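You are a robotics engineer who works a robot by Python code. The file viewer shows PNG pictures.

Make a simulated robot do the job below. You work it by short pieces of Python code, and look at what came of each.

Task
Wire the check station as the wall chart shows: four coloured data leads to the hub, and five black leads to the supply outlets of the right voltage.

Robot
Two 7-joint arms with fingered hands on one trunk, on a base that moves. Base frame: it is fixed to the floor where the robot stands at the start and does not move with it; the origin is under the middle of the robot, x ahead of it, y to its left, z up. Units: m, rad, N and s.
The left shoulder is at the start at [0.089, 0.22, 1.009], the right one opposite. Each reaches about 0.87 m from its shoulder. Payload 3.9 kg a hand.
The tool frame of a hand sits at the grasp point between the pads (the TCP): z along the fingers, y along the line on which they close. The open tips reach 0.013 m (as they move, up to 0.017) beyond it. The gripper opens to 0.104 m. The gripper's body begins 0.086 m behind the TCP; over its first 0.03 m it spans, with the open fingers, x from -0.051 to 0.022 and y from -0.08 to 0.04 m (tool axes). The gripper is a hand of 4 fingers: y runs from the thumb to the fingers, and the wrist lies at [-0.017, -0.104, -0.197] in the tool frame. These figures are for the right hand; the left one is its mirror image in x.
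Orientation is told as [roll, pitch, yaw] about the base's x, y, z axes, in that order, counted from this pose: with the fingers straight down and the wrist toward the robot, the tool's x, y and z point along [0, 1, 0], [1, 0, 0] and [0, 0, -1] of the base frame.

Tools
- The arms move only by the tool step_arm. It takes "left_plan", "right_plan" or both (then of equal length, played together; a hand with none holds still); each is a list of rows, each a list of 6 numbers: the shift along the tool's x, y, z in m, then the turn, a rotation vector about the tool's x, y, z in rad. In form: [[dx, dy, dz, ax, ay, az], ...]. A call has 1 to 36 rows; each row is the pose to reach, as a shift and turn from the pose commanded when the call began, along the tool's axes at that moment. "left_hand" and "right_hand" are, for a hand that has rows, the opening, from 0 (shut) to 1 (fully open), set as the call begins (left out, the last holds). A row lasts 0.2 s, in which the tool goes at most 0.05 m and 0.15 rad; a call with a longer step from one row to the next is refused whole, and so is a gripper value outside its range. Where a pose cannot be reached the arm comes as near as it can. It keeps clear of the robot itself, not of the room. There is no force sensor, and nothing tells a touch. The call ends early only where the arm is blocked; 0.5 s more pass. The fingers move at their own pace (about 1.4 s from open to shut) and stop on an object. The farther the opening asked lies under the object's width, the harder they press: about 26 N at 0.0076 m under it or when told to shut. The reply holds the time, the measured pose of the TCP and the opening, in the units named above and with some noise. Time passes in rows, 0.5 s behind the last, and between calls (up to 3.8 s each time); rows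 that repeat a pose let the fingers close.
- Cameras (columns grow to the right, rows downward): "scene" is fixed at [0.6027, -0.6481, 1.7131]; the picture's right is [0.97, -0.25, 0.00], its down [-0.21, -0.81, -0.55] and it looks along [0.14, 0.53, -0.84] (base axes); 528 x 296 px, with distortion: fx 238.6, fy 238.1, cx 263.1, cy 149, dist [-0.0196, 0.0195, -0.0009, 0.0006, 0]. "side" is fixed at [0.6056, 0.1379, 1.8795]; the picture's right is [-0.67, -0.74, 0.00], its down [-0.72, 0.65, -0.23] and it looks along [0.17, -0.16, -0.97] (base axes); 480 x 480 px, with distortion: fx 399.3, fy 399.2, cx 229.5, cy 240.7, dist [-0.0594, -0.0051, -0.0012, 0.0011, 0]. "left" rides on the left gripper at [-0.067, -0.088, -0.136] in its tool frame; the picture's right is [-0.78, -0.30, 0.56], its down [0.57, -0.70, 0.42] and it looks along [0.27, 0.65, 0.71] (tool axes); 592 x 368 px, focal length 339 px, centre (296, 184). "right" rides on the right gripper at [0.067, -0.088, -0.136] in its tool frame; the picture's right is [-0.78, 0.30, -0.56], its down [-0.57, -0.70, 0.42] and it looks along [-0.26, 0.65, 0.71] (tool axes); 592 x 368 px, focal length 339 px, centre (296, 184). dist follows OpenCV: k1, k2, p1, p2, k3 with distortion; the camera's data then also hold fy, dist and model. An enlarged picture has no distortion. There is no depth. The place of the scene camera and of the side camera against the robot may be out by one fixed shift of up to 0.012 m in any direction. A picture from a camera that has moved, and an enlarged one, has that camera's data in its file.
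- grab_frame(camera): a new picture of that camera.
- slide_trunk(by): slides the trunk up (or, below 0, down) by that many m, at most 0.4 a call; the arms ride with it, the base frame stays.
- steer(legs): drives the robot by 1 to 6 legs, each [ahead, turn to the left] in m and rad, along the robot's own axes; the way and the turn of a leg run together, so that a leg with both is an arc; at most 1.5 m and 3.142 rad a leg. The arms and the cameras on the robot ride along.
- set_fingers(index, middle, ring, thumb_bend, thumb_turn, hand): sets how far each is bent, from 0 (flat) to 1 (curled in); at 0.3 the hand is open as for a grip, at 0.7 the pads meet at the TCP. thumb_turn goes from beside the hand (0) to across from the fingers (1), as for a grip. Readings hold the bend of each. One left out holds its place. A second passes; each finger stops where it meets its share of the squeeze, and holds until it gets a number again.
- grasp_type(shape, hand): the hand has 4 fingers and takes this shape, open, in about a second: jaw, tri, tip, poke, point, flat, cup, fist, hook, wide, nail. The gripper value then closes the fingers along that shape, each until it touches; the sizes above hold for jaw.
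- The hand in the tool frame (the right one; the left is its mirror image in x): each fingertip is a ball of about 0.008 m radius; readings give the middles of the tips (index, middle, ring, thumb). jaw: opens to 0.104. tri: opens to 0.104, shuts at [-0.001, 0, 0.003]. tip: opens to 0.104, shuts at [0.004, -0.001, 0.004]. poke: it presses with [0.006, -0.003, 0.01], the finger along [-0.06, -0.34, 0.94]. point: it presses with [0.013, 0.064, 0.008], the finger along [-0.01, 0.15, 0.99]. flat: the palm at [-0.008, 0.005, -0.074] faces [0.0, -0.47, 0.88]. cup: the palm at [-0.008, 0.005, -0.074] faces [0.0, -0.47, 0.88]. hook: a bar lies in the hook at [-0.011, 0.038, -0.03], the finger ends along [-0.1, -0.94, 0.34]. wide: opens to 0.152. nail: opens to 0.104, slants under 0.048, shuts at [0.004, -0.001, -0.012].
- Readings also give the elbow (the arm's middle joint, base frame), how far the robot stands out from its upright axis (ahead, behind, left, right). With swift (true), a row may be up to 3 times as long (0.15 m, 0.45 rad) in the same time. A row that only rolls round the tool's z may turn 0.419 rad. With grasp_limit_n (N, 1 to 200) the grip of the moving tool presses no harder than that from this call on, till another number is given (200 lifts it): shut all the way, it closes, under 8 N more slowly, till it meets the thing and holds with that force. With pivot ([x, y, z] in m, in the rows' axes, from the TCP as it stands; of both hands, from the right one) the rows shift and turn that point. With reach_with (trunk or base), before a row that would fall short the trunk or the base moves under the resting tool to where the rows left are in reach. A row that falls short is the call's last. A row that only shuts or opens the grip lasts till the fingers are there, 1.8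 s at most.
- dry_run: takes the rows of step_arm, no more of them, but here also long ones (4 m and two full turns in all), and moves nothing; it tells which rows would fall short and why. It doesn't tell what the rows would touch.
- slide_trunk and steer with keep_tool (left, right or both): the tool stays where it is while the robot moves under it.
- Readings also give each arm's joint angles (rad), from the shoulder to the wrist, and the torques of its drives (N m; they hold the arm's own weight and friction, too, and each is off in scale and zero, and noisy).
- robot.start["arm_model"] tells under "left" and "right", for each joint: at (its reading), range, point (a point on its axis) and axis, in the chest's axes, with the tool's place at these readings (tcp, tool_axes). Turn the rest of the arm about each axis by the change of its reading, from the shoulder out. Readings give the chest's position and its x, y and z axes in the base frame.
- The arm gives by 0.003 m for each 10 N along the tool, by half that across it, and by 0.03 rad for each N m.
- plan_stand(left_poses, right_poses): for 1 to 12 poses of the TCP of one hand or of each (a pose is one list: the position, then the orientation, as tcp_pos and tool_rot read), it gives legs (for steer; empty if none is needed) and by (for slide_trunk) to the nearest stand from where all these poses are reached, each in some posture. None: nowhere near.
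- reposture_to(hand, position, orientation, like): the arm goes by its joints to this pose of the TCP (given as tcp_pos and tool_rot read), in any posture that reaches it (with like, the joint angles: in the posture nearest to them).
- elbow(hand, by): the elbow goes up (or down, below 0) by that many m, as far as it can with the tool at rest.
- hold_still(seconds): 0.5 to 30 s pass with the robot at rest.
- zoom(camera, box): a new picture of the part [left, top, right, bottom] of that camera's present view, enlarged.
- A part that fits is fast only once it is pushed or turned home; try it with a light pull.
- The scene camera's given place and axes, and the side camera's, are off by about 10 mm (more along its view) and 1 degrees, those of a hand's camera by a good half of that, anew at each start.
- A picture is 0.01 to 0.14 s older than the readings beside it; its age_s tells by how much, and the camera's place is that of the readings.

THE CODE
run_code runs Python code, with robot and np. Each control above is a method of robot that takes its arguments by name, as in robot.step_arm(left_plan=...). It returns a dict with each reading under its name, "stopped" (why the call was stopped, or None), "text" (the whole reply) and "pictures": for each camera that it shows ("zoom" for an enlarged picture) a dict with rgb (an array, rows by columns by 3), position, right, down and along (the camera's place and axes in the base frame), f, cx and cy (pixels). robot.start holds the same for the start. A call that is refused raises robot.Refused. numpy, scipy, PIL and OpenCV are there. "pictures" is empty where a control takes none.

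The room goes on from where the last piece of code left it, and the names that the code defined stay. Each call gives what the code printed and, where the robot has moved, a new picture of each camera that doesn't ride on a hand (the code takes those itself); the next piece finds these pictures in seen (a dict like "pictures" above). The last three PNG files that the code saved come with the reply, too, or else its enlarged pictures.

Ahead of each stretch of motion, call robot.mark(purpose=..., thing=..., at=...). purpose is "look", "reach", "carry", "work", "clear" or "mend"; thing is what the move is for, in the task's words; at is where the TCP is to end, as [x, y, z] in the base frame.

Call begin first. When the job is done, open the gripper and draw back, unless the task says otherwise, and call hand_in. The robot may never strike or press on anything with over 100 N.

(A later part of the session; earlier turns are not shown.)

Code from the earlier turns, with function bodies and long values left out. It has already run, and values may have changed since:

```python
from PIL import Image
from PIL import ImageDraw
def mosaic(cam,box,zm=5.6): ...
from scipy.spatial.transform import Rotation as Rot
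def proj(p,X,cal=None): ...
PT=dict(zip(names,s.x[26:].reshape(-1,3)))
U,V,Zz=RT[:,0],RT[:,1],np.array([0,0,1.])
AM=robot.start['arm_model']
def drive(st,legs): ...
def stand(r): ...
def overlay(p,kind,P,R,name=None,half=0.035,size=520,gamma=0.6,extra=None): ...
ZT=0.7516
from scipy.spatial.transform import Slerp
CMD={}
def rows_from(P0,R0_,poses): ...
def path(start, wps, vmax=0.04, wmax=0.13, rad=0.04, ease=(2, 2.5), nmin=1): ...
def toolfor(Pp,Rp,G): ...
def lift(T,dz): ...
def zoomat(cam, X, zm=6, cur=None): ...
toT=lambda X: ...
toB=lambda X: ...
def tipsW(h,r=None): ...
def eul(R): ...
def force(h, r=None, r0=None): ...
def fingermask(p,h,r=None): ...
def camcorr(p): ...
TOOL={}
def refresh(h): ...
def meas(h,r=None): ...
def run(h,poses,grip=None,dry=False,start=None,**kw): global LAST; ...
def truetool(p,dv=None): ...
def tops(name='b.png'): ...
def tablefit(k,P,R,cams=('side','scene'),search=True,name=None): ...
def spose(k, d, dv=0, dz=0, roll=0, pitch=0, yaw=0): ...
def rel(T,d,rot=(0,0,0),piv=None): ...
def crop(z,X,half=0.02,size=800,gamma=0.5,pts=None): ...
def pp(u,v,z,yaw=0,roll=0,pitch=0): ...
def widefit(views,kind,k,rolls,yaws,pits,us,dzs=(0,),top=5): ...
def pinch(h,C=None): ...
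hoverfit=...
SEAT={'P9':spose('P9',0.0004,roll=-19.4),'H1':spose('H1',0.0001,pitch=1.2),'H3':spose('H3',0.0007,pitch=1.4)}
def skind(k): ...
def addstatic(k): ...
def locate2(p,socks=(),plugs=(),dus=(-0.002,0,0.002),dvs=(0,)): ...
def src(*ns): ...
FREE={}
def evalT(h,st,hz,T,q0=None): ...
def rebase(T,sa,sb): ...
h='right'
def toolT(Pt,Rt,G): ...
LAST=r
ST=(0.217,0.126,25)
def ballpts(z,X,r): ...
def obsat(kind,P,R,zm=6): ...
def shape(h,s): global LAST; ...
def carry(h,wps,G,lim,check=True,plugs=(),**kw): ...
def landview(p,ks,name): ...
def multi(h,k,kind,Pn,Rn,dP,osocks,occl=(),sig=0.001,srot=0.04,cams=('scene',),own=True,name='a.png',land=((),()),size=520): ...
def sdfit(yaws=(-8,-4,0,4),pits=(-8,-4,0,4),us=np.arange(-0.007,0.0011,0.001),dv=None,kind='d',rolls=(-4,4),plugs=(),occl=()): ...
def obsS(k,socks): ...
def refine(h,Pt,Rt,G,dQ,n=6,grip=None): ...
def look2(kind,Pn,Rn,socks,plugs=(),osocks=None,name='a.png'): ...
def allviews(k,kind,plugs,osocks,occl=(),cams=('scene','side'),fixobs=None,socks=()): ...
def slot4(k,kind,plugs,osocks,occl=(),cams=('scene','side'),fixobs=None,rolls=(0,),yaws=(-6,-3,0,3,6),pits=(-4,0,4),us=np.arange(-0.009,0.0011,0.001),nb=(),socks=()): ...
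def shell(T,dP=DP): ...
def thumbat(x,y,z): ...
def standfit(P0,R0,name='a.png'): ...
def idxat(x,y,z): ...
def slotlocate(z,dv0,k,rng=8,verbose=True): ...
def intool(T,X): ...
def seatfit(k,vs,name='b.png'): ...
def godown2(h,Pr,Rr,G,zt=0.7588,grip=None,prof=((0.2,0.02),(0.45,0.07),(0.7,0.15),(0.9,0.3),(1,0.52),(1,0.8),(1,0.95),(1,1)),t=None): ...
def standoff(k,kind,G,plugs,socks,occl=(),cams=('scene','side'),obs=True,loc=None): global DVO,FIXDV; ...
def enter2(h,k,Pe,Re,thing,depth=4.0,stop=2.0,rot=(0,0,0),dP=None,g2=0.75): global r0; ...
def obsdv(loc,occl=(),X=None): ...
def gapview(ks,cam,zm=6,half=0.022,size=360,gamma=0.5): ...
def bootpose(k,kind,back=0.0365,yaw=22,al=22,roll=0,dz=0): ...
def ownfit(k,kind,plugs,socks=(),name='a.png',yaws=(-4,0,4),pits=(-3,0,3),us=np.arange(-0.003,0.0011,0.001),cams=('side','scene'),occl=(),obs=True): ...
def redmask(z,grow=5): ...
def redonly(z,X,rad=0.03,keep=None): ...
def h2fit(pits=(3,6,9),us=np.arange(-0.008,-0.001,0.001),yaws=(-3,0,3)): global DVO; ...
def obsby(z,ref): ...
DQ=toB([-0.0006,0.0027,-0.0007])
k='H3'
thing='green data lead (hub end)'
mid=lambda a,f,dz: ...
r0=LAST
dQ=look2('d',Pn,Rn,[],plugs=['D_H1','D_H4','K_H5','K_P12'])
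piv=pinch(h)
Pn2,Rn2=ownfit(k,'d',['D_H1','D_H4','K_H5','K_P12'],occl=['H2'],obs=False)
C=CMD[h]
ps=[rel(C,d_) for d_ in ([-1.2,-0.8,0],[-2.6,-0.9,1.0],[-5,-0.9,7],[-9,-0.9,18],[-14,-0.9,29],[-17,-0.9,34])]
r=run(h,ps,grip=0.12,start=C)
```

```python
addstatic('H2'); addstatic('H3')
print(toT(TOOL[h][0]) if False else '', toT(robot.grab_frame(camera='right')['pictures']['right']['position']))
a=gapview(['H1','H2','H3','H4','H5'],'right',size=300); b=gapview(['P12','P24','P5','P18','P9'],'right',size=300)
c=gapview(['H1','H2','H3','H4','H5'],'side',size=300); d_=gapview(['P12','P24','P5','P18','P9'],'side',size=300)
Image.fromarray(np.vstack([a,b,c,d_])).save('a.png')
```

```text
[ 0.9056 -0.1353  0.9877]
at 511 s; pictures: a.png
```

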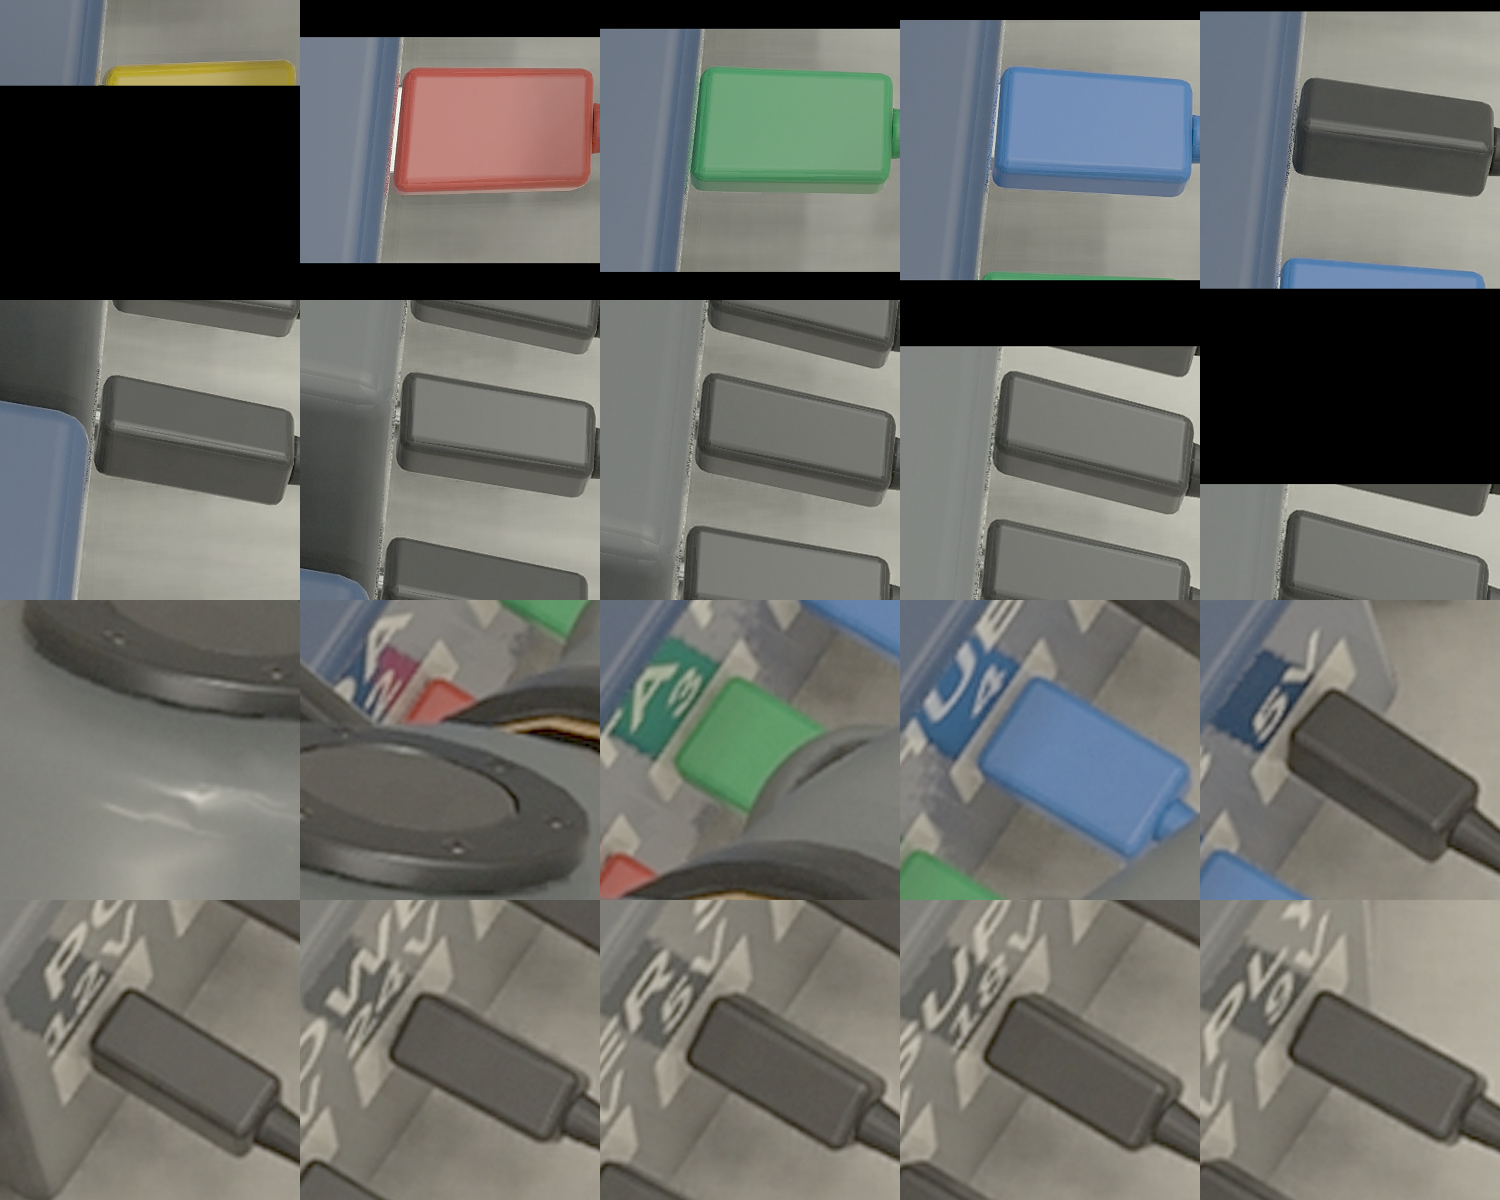

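```python
p=mosaic(h,[0,0,592,368],zm=2); fingermask(p,h); locate2(p,[],['D_H3','D_H4','K_H5','K_P12','K_P24','K_P5'],dus=np.arange(-0.003,0.0031,0.001),dvs=np.arange(-0.003,0.0031,0.001)); dQ=truetool(p)[0]-meas(h)[0]
t,Rk=camcorr(p); ims=[]
for k_ in ['H1','H2','H3','H4','H5','P12','P24','P5','P18','P9']:
    X=PT[k_]-0.003*U
    try:
        z=zoomat(h,Rk.T@(X-t),zm=6); z['dv']=p['dv']; ims.append(crop(z,X,0.011,330,gamma=0.5))
    except Exception as e: print(k_,e); ims.append(np.zeros((330,330,3),np.uint8))
Image.fromarray(np.vstack([np.hstack(ims[:5]),np.hstack(ims[5:])])).save('a.png')
Image.fromarray((255*(p['rgb']/255.)**0.6).astype(np.uint8)).save('b.png'); print(toT(dQ))
```

```text
locate2 score 609 dv [-0.3  3.9 -0.1  3.5  1.   0.5] sd at plug [0.19 0.11 0.36] start [1. 0.]
[-0.0002  0.0029 -0.0015]
at 511 s; pictures: a.png, b.png
```

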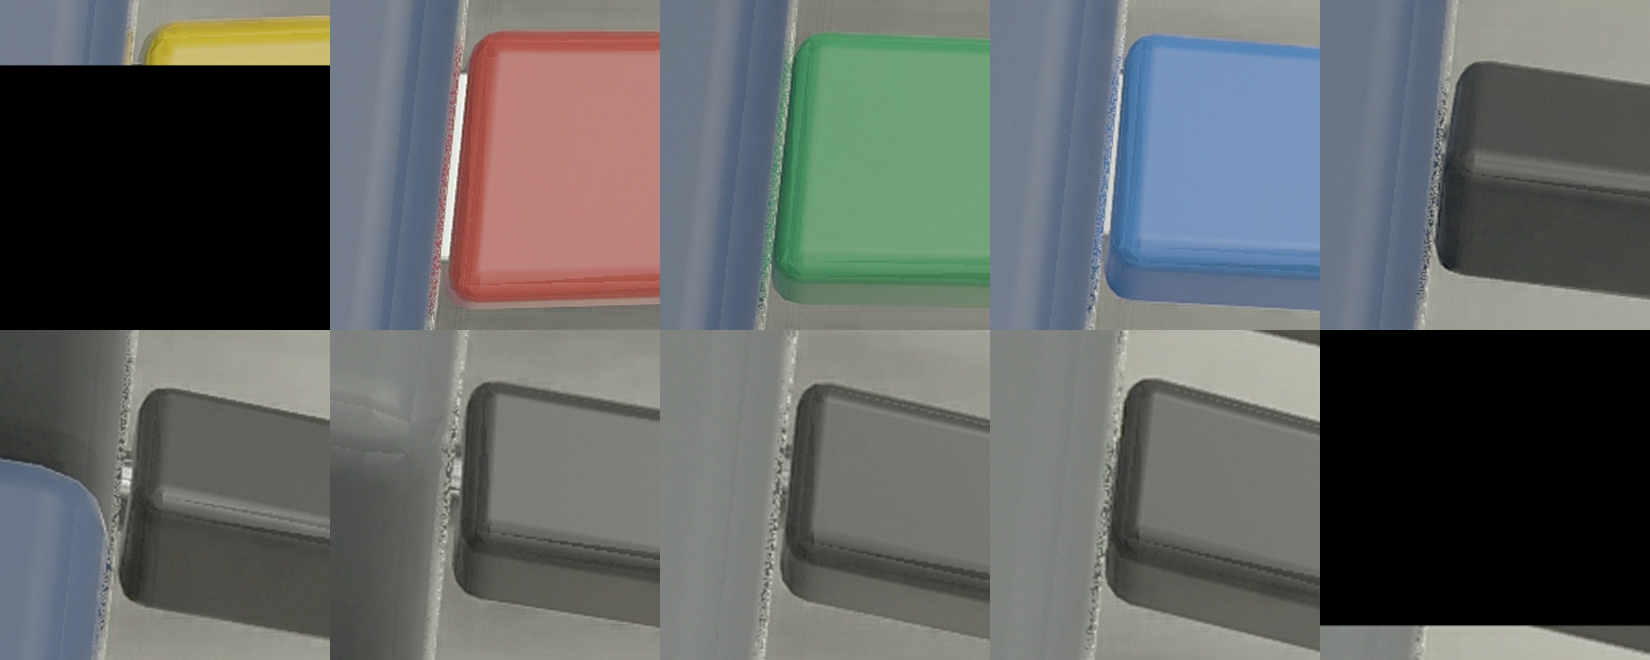

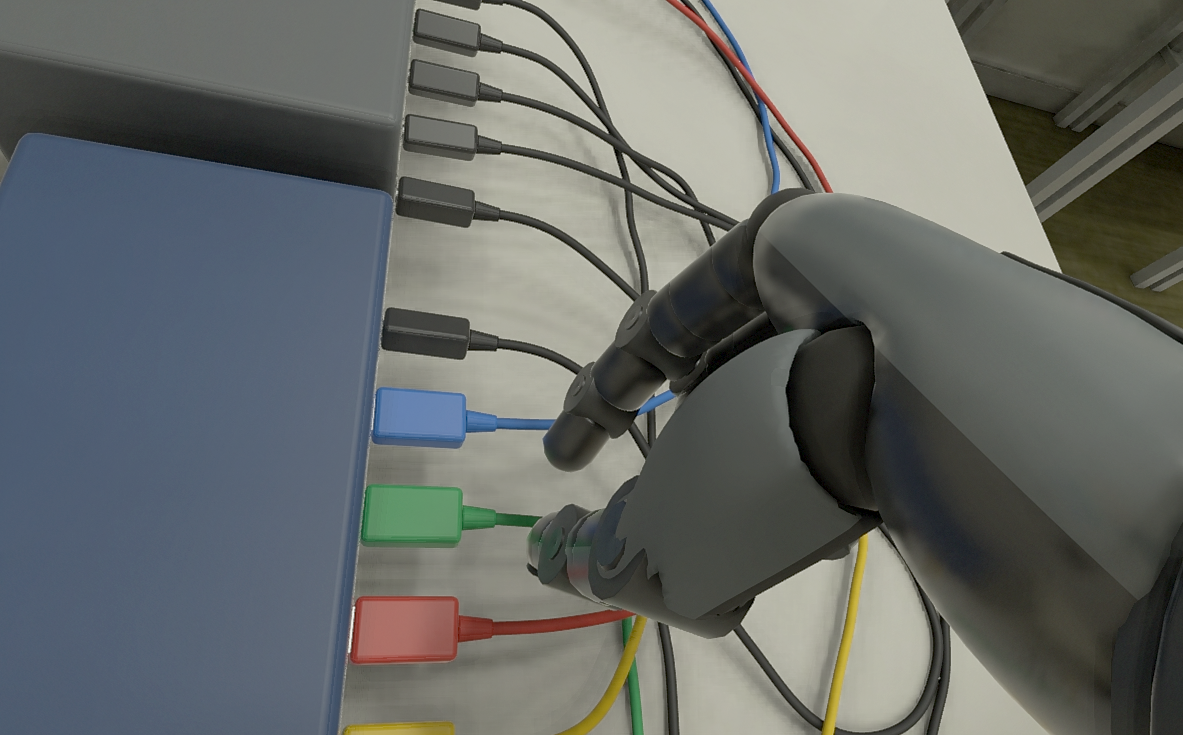

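```python
def fitrow(ks,p,name='a.png',cams=('side','scene')):
    t,Rk=camcorr(p); dQ=truetool(p)[0]-meas(h)[0]; ims=[]; out={}
    for k_ in ks:
        X=PT[k_]-0.014*U; vs=[]
        try:
            z=zoomat(h,Rk.T@(X-t),zm=6); z['dv']=p['dv']; fingermask(z,h); vs.append(z)
        except Exception as e: print(e)
        for c in cams:
            z=zoomat(c,X); handmask(z,h,dQ,0.002); vs.append(z)
        ro=eul(SEAT[k_][1])[0]; print(k_,end=':')
        out[k_]=widefit(vs,skind(k_),k_,(ro,),(-2,0,2),(-5,-2,1),np.arange(-0.0015,0.0005,0.0005),top=1)
        ims.append(np.vstack([overlay(z,skind(k_),*out[k_],half=0.022,size=260,gamma=0.55) for z in vs]))
    Image.fromarray(np.hstack(ims)).save(name); return out
FR=fitrow(['H2','H3','H4','H5','P12','P24','P5'],p)
```

```text
H2:  cand [-0.5  0.2 -0.5] [-0.8 -4.7  0.3] 246 0.96 score 5.16
H3:  cand [-0.2  0.1 -0.3] [-2.9  1.7 -0.2] 254 0.98 score 7.15
H4:  cand [-0.3  0.  -0.4] [-6.7 -1.7  1.1] 262 0.97 score 9.61
H5:  cand [-0.4  0.2  0.1] [21.2  0.2 -2. ] 286 0.98 score 10.62
P12:  cand [-0.6 -0.1 -0.4] [ 8.5 -2.4 -0. ] 313 0.97 score 11.67
P24:  cand [-0.6 -0.4 -0.2] [-22.9  -0.2   2.3] 298 0.96 score 11.82
P5:  cand [-0.5  0.   0. ] [-31.3  -0.   -0.1] 310 0.99 score 11.80
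at 511 s; pictures: a.png
```

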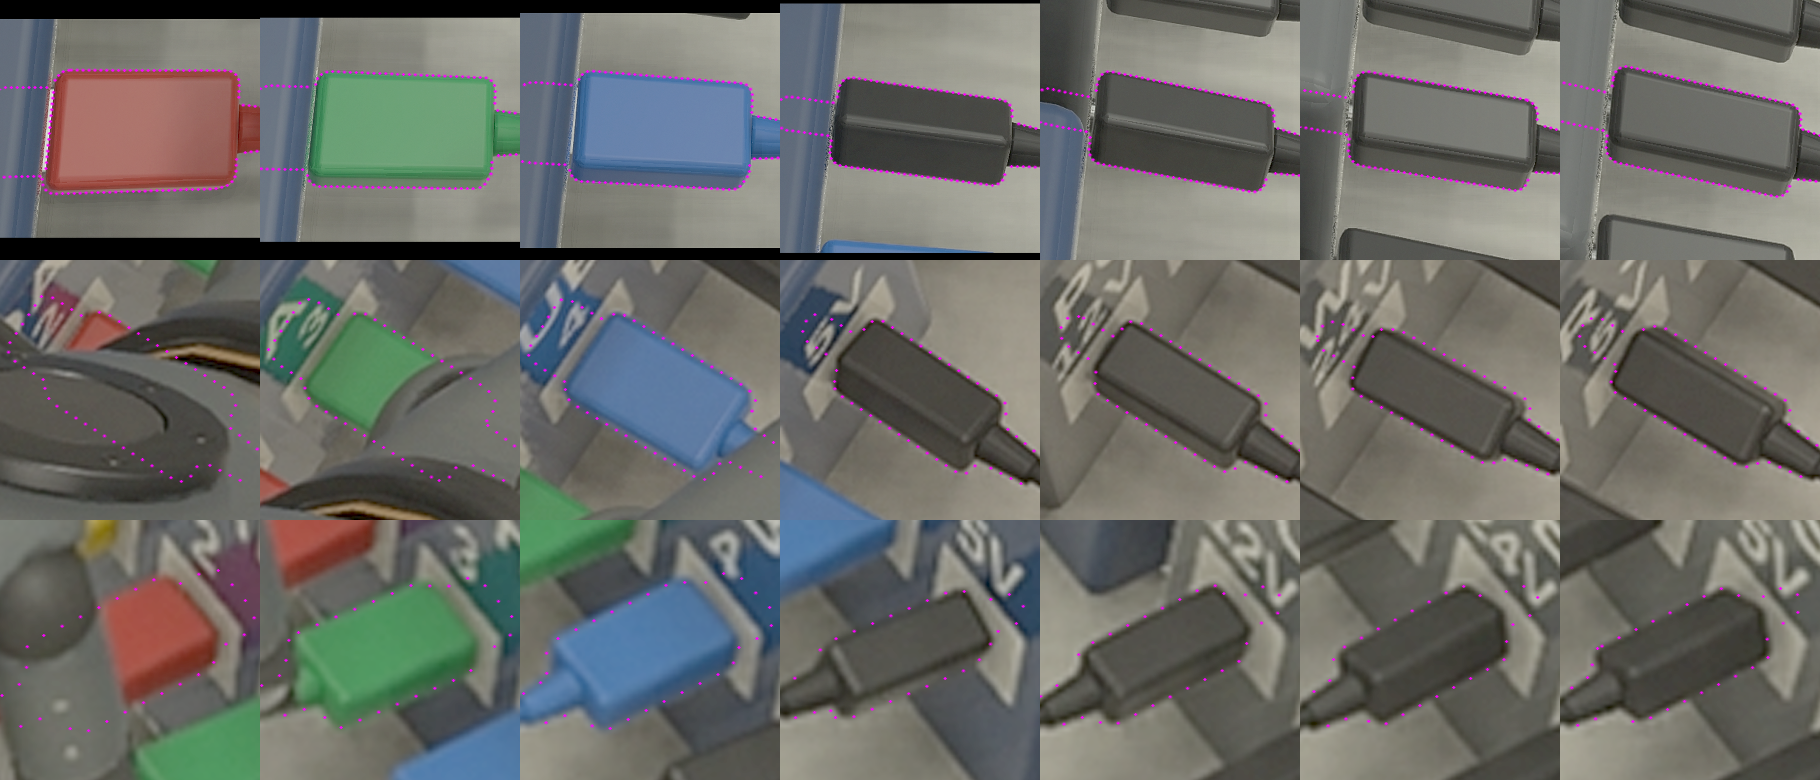

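```python
for k_ in FR: SEAT[k_]=FR[k_]; addstatic(k_)
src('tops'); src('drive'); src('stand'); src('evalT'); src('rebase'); print(FREE.get('K4L'), ST)
```

```text
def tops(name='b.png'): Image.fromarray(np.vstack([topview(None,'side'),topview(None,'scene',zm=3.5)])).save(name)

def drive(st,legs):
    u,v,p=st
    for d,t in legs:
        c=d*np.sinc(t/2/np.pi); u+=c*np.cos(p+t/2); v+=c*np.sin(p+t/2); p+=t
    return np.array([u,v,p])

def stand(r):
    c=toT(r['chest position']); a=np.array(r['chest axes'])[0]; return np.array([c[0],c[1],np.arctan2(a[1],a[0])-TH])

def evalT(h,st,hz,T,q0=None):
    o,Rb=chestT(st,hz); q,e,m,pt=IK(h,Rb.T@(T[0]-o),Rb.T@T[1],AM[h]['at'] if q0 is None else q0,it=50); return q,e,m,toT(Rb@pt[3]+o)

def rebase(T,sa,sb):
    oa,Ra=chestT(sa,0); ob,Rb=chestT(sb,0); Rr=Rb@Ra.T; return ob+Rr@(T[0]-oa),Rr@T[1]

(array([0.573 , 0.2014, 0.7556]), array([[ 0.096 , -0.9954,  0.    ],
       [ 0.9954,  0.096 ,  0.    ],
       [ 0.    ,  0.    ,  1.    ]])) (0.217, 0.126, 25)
at 511 s; pictures: none, as the robot has not moved
```

```python
tops(); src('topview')
```

```text
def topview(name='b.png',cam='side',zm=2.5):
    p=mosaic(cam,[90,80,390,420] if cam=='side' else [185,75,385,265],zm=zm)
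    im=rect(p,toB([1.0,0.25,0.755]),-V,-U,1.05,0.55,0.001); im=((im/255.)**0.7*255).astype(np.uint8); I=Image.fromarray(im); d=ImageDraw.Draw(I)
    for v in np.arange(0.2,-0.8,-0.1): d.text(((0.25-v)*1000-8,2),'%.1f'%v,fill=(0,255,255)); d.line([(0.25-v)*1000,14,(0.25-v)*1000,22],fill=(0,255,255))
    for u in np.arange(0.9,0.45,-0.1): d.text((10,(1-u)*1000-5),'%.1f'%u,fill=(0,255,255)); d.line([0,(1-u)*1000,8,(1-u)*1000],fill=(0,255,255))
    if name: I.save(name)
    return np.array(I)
at 511 s; pictures: b.png
```

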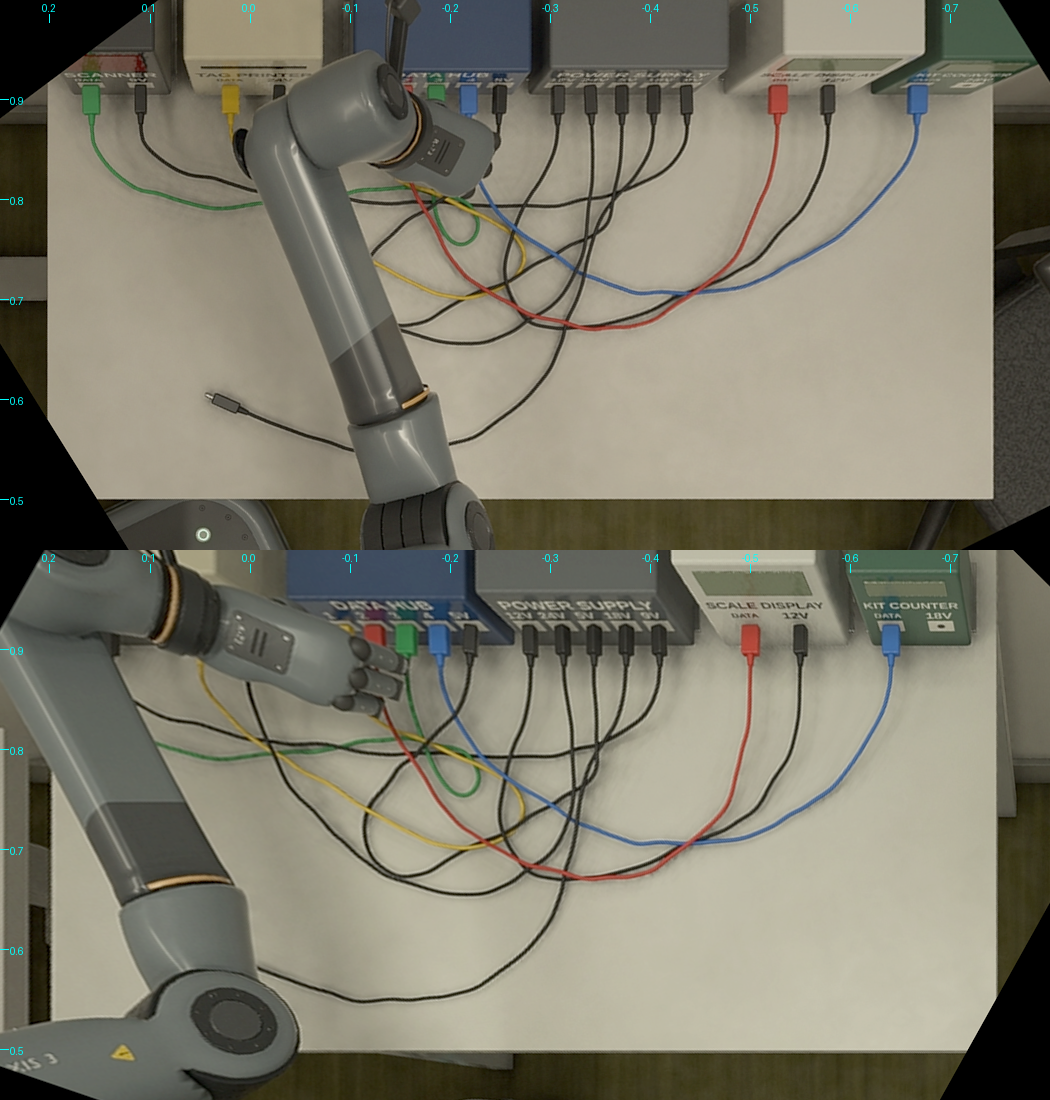

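```python
kk='K4L'; kind='k'; k='C18'
PK,RK=tablefit(kk,*pp(0.606,0.041,ZT+0.0055,69),name='a.png'); FREE[kk]=(PK,RK)
G=tipframe(h,'k',al=22,yaw=21,back=0.0225,r=0.0093)
Tp=toolfor(PK,RK,G); Ti=toolT(*spose(k,0.0,roll=6,yaw=-1.5),G); Ts=toolT(*spose(k,0.03,roll=6,yaw=-1.5),G)
print('now',stand(LAST),np.degrees(stand(LAST)[2]),LAST['chest position'],toT(meas('left')[0]),toT(LAST['left_elbow']))
print([j['range'] for j in AM[h]['joints']] if 'joints' in AM[h] else AM[h].keys())
q0=np.array(LAST[h+'_joint angles'])
for st in [(0.217,0.126,25),(0.22,-0.1,25),(0.22,-0.15,25),(0.22,-0.15,40),(0.22,-0.2,40),(0.22,-0.1,10),(0.22,-0.1,0),(0.22,-0.05,0),(0.22,-0.2,25),(0.22,-0.15,10)]:
    o=[]
    for T in (Tp,Ti):
        q,e,m,el=evalT(h,st,1.22,T,q0); o.append('e %s m %s q %s el %s'%(np.round(e,4),np.round(m,2),np.round(q,2),np.round(el,2)))
    print(st,'\n   ',o[0],'\n   ',o[1])
```

```text
K4L on table [0.6024 0.0373 0.7556] [ 0.3 -0.1 65.9] 101 / 159 inl 1.00
now [0.2166 0.1259 0.4407] 25.247686279685972 [0.1752, 0.1791, 1.2194] [0.762  0.4253 0.9462] [0.3815 0.4882 1.0356]
dict_keys(['at', 'range', 'point', 'axis', 'slides', 'tcp', 'tool_axes'])
(0.217, 0.126, 25) 
    e 0.0 m [0.33 0.87 2.05 0.26 2.26 0.89 0.98] q [-0.82  0.47 -0.51  2.26 -0.61 -1.12  2.02] el [ 0.23 -0.22  1.03] 
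    e 0.1197 m [1.54 1.43 1.63 0.05 1.25 1.25 1.42] q [ 0.39  1.13 -0.94  0.08  1.61 -0.76  1.58] el [ 0.55 -0.26  1.12]
(0.22, -0.1, 25) 
    e 0.0 m [0.87 0.48 1.67 0.67 2.1  0.47 0.86] q [-0.29  0.08 -0.89  1.84 -0.76 -1.54  2.14] el [ 0.32 -0.3   0.94] 
    e 0.0 m [1.33 1.16 2.03 0.8  2.79 0.78 1.16] q [ 0.18  0.76  0.54  0.84  0.07 -1.23  1.84] el [ 0.53 -0.43  1.03]
(0.22, -0.15, 25) 
    e 0.0 m [1.   0.4  1.63 0.81 2.14 0.41 0.8 ] q [-0.15 -0.   -0.94  1.7  -0.72 -1.6   2.2 ] el [ 0.34 -0.31  0.93] 
    e 0.0 m [1.31 1.02 1.97 1.01 2.8  0.66 1.13] q [ 0.16  0.62  0.6   1.04 -0.06 -1.34  1.87] el [ 0.52 -0.46  1.  ]
(0.22, -0.15, 40) 
    e 0.0 m [0.83 0.45 1.8  0.65 2.09 0.4  0.76] q [-0.32  0.05 -0.77  1.86 -0.77 -1.6   2.24] el [ 0.36 -0.32  0.94] 
    e 0.0 m [1.08 1.03 1.59 1.03 2.82 0.7  1.23] q [-0.07  0.62  0.97  1.06 -0.04 -1.31  1.77] el [ 0.54 -0.42  1.  ]
(0.22, -0.2, 40) 
    e 0.0 m [0.98 0.39 1.77 0.8  2.13 0.34 0.71] q [-0.17 -0.02 -0.79  1.72 -0.73 -1.66  2.29] el [ 0.38 -0.32  0.93] 
    e 0.0 m [1.11 0.9  1.61 1.2  2.73 0.61 1.19] q [-0.05  0.5   0.96  1.23 -0.13 -1.39  1.81] el [ 0.52 -0.45  0.98]
(0.22, -0.1, 10) 
    e 0.0 m [1.02 0.42 1.51 0.82 2.16 0.48 0.91] q [-0.13  0.02 -1.06  1.69 -0.7  -1.53  2.09] el [ 0.3  -0.29  0.93] 
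    e 0.0 m [1.68 1.11 2.49 0.63 2.74 0.82 1.06] q [ 0.53  0.71  0.08  0.66  0.12 -1.19  1.95] el [ 0.52 -0.45  1.05]
(0.22, -0.1, 0) 
    e 0.0 m [1.11 0.36 1.4  0.92 2.21 0.5  0.94] q [-0.04 -0.04 -1.17  1.59 -0.65 -1.51  2.06] el [ 0.29 -0.28  0.93] 
    e 0.0 m [2.05 1.15 1.52 0.41 1.96 0.98 0.86] q [ 0.89  0.75 -1.04  0.45  0.9  -1.03  2.14] el [ 0.53 -0.47  1.11]
(0.22, -0.05, 0) 
    e 0.0 m [1.02 0.47 1.46 0.77 2.19 0.55 1.02] q [-0.13  0.07 -1.1   1.74 -0.67 -1.46  1.98] el [ 0.26 -0.27  0.93] 
    e 0.0276 m [1.95 1.22 0.83 0.36 1.3  1.15 0.9 ] q [ 1.01  0.82 -1.73  0.4   1.56 -0.86  2.1 ] el [ 0.54 -0.39  1.1 ]
(0.22, -0.2, 25) 
    e 0.0 m [1.15 0.32 1.59 0.97 2.21 0.36 0.72] q [-0.   -0.08 -0.98  1.54 -0.65 -1.65  2.28] el [ 0.37 -0.32  0.93] 
    e 0.0 m [1.31 0.91 1.98 1.15 2.71 0.58 1.09] q [ 0.16  0.5   0.59  1.19 -0.15 -1.43  1.91] el [ 0.51 -0.48  0.98]
(0.22, -0.15, 10) 
    e 0.0 m [1.15 0.32 1.45 0.98 2.22 0.43 0.83] q [-0.01 -0.08 -1.11  1.54 -0.65 -1.58  2.18] el [ 0.33 -0.31  0.93] 
    e 0.0 m [1.61 0.98 2.36 0.84 2.81 0.69 1.04] q [ 0.45  0.57  0.21  0.88 -0.05 -1.32  1.97] el [ 0.51 -0.48  1.02]
at 511 s; pictures: a.png
```

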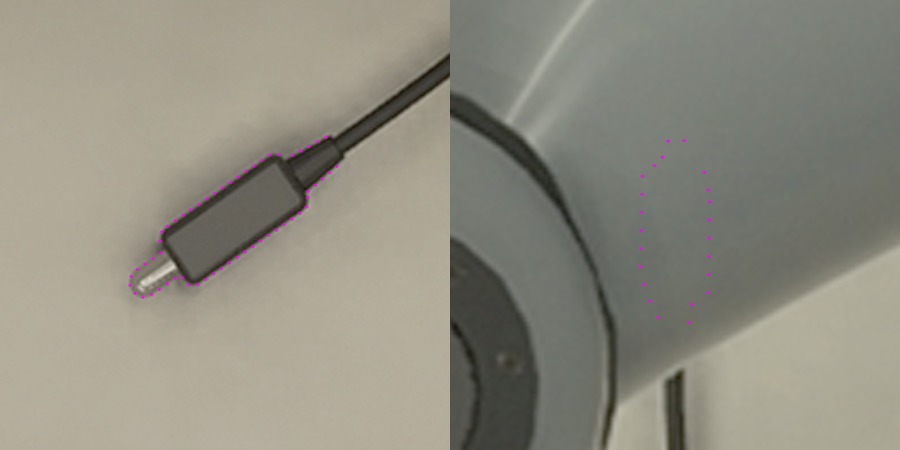

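```python
pa=mosaic('scene',[0,0,330,296],zm=2); im=(255*(pa['rgb']/255.)**0.6).astype(np.uint8); I=Image.fromarray(im); d=ImageDraw.Draw(I)
for u in np.arange(-0.6,1.01,0.2):
    for v in np.arange(-0.6,1.21,0.2):
        x,y=proj(pa,toB([u,v,0.75])[None])[0]
        if 0<x<im.shape[1] and 0<y<im.shape[0]: d.ellipse([x-2,y-2,x+2,y+2],fill=(255,0,0)); d.text((x+3,y),'%.1f,%.1f'%(u,v),fill=(255,255,0))
I.resize((I.width*2,I.height*2)).save('a.png')
print({k_:LAST[k_] for k_ in LAST if 'stand' in k_ or 'out' in k_}, LAST['left_joint angles'])
```

```text
{"right joints allow a turn about the tool's z of": [1.745, -6.283], 'stands out': [0.713, 0.243, 0.318, 0.587]} [0.752, 0.23, -0.033, 1.075, 1.428, -1.52, -0.213]
at 511 s; pictures: a.png
```

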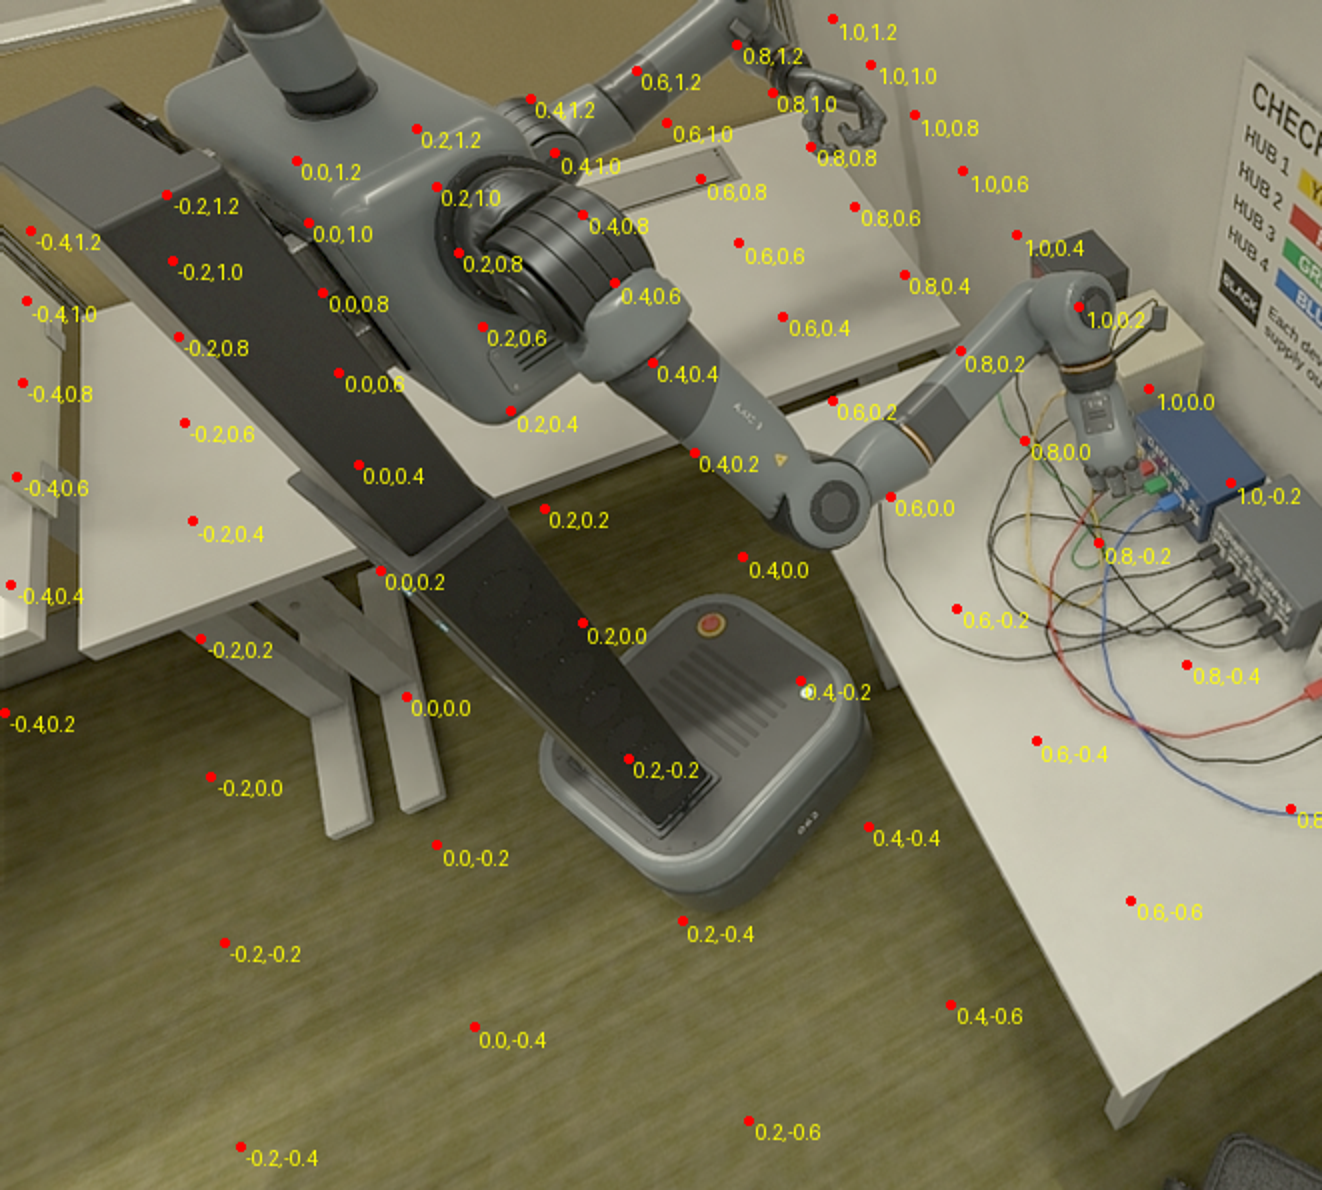

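```python
s0=stand(LAST); legs=[[-0.06,np.radians(65)],[-0.275,0.0],[0.055,np.radians(-55)]]
s2=drive(s0,legs); print(s2,np.degrees(s2[2])); SA=(s0[0],s0[1],np.degrees(s0[2])); SB=(s2[0],s2[1],np.degrees(s2[2]))
Tpre=rebase(lift(Tp,0.125),SB,SA); print(toT(Tpre[0]))
C=CMD[h]; via=(toB([0.79,-0.10,0.875]),Slerp([0,1],Rot.from_matrix([C[1],Tpre[1]]))(0.18).as_matrix())
psR=path(C,[via,Tpre],vmax=0.045,wmax=0.14,rad=0.09)
CL=meas('left'); TL=(toB([0.56,0.555,0.985]),CL[1]); psL=path(CL,[TL],nmin=len(psR)); print(len(psR),len(psL))
d=robot.dry_run(right_plan=rows_from(*C,psR),left_plan=rows_from(*CL,psL)); print(d['text'][:700])
for T in psR:
    rr=room(h,T,DQ,plugs=['H1','H2','H3','T24','TD'])
    if rr: print(np.round(toT(T[0]),3),rr)
for T in (Tp,Ti): print(evalT(h,SB,1.22,T,q0))
```

```text
[ 0.2117 -0.1501  0.6152] 35.24768627968597
[0.6175 0.2209 0.8861]
13 13
every row is in reach
left fingertips at the last pose, as now bent (base frame): [[0.412, 0.688, 1.001], [0.388, 0.729, 1.001], [0.387, 0.747, 0.989], [0.368, 0.697, 0.989]]
right fingertips at the last pose, as now bent (base frame): [[0.554, 0.379, 0.883], [0.523, 0.359, 0.924], [0.508, 0.344, 0.926], [0.527, 0.39, 0.885]]
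(array([-0.2495,  0.0408, -0.8051,  1.807 , -0.7444, -1.6031,  2.2167]), np.float64(3.424750116624316e-16), array([0.9024, 0.4422, 1.7605, 0.7063, 2.1179, 0.404 , 0.7852]), array([ 0.3481, -0.3135,  0.9341]))
(array([ 0.0135,  0.6503,  0.833 ,  1.0275, -0.0403, -1.311 ,  1.8145]), np.float64(1.6653345369377348e-16), array([1.1654, 1.0517, 1.7326, 0.9926, 2.822 , 0.6962, 1.1875]), array([ 0.5281, -0.4354,  1.0035]))
at 511 s; pictures: scene, side
```

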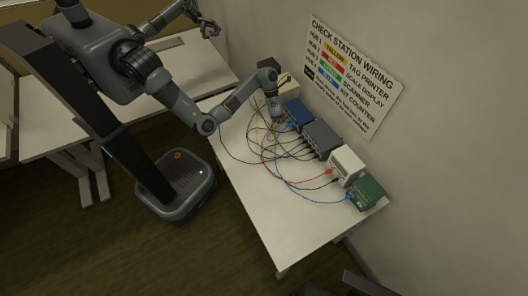

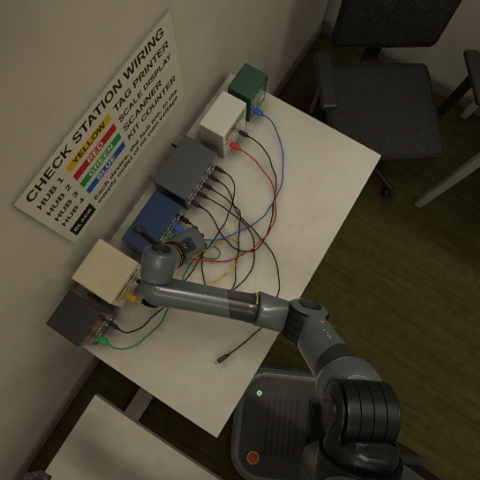

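```python
thing='black 18 V lead (kit counter end)'
robot.mark(purpose='reach',thing=thing,at=[float(x) for x in Tp[0]])
r=robot.step_arm(right_plan=rows_from(*C,psR),left_plan=rows_from(*CL,psL),right_hand=0.195,left_hand=0.8); LAST=r; refresh('right'); refresh('left'); print(r['stopped'],toT(meas(h)[0]),toT(meas('left')[0]),r['stands out'])
if r['stopped'] is None:
    r=robot.steer(legs=[[float(a),float(b)] for a,b in legs]); LAST=r; refresh('right'); refresh('left'); CMD[h]=meas(h); CMD['left']=meas('left')
    s=stand(r); ST=(s[0],s[1],np.degrees(s[2])); print(r['stopped'],ST,toT(meas(h)[0]),r['chest position'],r['clock'])
```

```text
None [0.6211 0.2215 0.8873] [0.5614 0.5554 0.985 ] [0.586, 0.243, 0.494, 0.292]
None (np.float64(0.20880565845771068), np.float64(-0.14840349388084456), np.float64(34.18616297858729)) [0.5931 0.0078 0.8864] [0.2408, -0.0874, 1.2196] 521.1
at 521 s; pictures: scene, side
```

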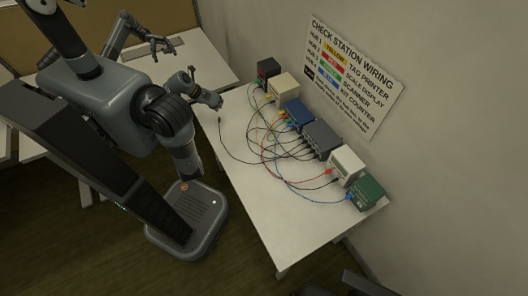

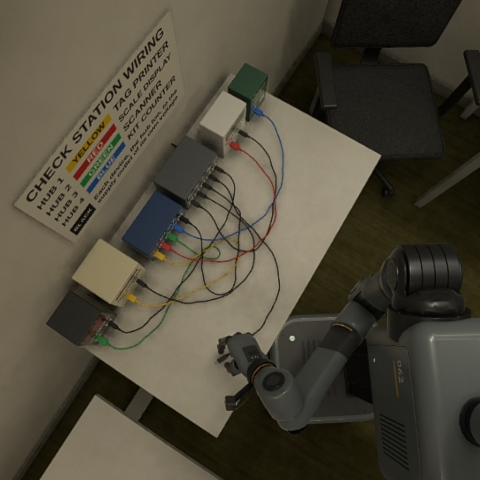

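```python
Pr,Rr=hoverfit(h,kk,PK,RK)
a=gapview(['SD','S9','TD','T24','H1','H2'],'side',size=280); b=gapview(['SD','S9','TD','T24','H1','H2'],'scene',size=280)
c=gapview(['P18','P9','DD','D12','CD','C18'],'side',size=280); d_=gapview(['P18','P9','DD','D12','CD','C18'],'scene',size=280)
Image.fromarray(np.vstack([a,b,c,d_])).save('b.png')
```

```text
as read [0.604  0.0362 0.7556] [-0.4  0.  65.8] diff [ 1.7 -1.   0. ] 179 / 224 inl 0.96
at 521 s; pictures: a.png, b.png
```

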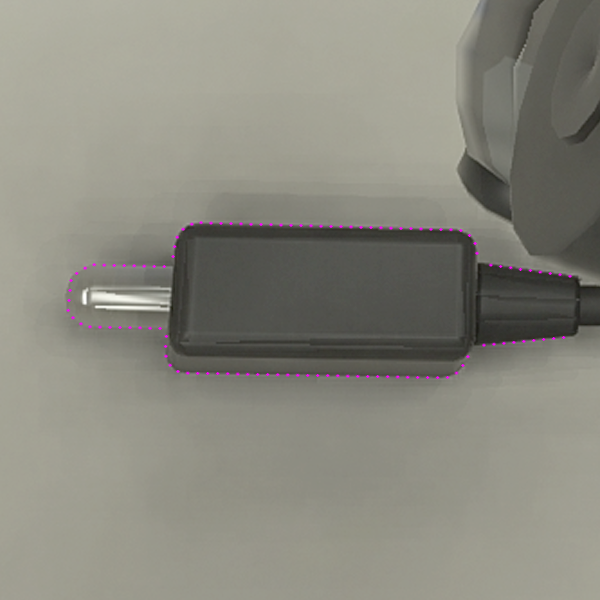

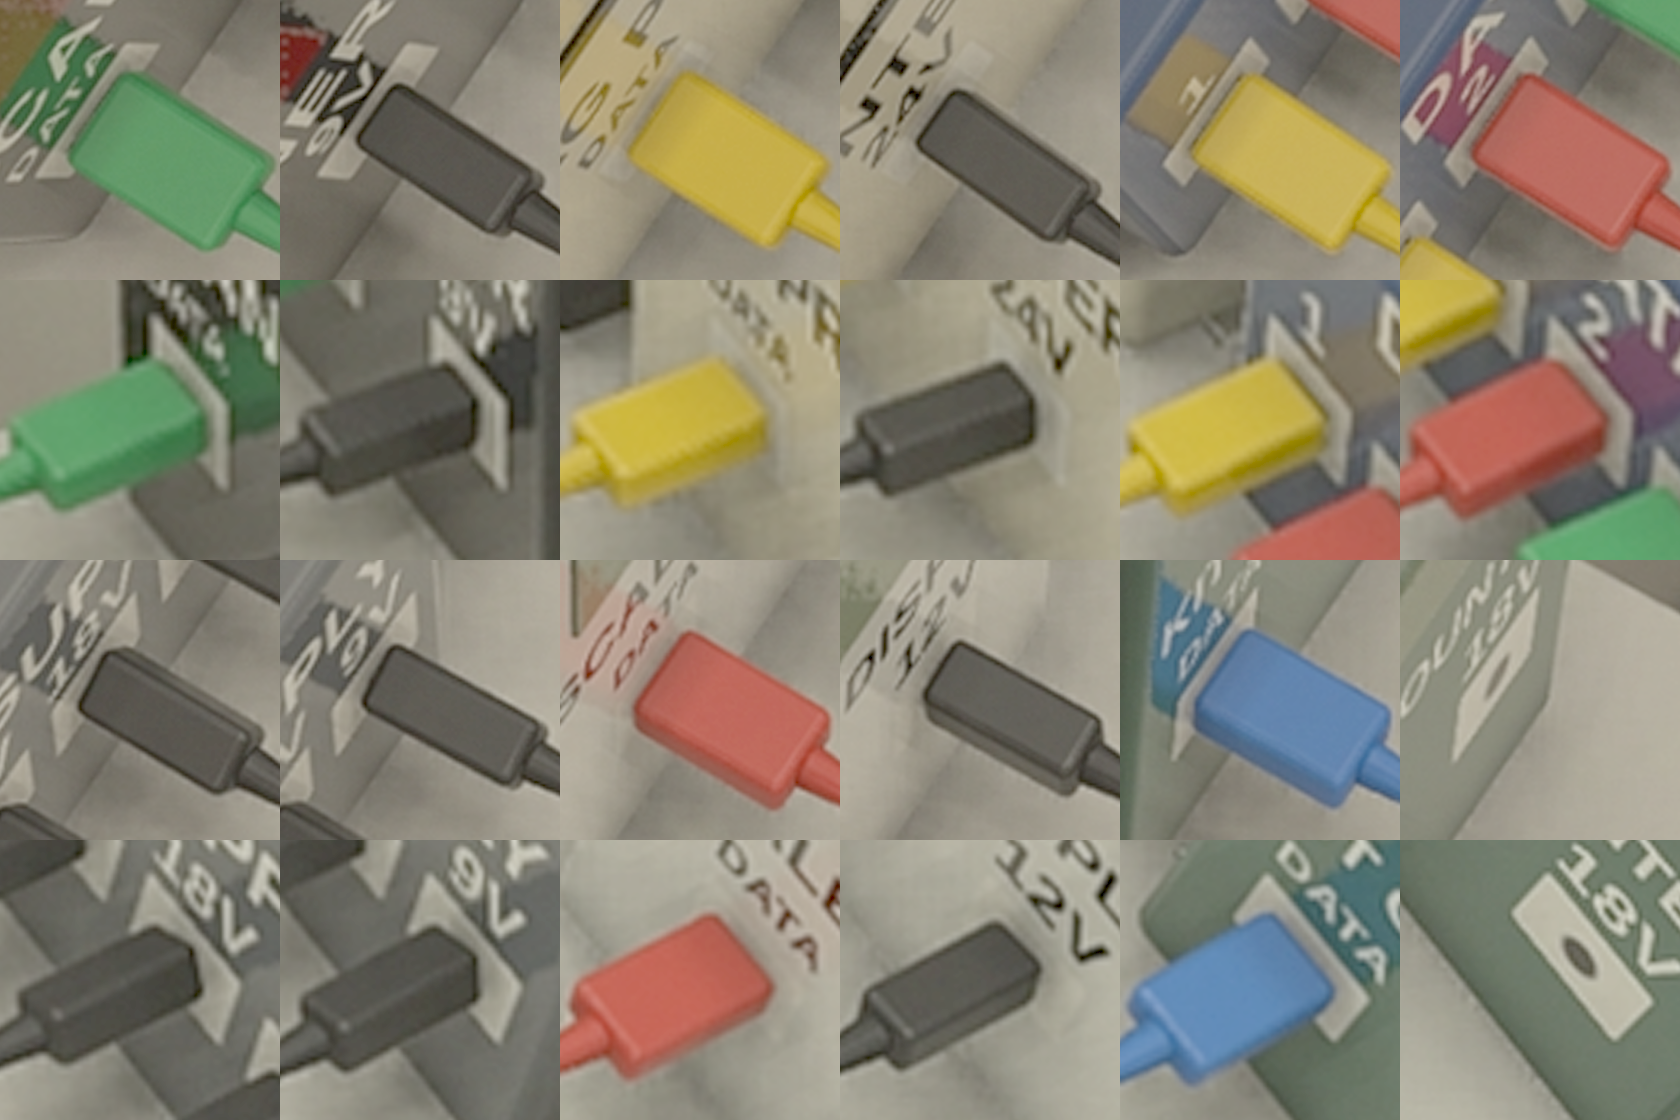

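```python
Th=lift(toolfor(Pr,Rr,G),0.024)
r=run(h,path(CMD[h],[Th],vmax=0.04,ease=(1.5,2.5)),start=CMD[h]); print(LAST[h+'_fingertips'])
Pr,Rr=hoverfit(h,kk,Pr,Rr)
tw=godown(h,Pr,Rr,G,zt=0.7586)
zp=zoomat(h,Pr-0.014*Rr[:,0],zm=4.5); overlay(zp,'k',Pr,Rr,'b.png',half=0.035,size=600)
```

```text
[right] rows 5 stopped None t 522.4 err(uvz) mm [-2.7 -0.6  0.1] rot mrad [ 3.  2. -0.] w 0.0199 q [-0.19  0.09 -0.85  1.88 -0.69 -1.69  2.21]
[[0.0079, 0.0171, 0.004], [-0.0114, -0.0037, -0.045], [-0.03, -0.0073, -0.0532], [-0.0002, -0.019, 0.003]]
 as read [0.6029 0.0355 0.7556] [-0.4  0.1 65.9] diff [-1.1 -0.8  0. ] 157 / 213 inl 0.96
[right] rows 4 stopped None t 523.7 err(uvz) mm [2.4 0.1 1.7] rot mrad [-4. -2. -4.] w 0.0201 q [-0.18  0.11 -0.85  1.82 -0.66 -1.66  2.26]
 F [ 0.8  0.7 -3.7] tips z [0.759  0.7617] in plug [[-23.6, -19.2, 3.4], [-18.8, 17.1, 6.1]]
at 524 s; pictures: scene, side, a.png, b.png
```

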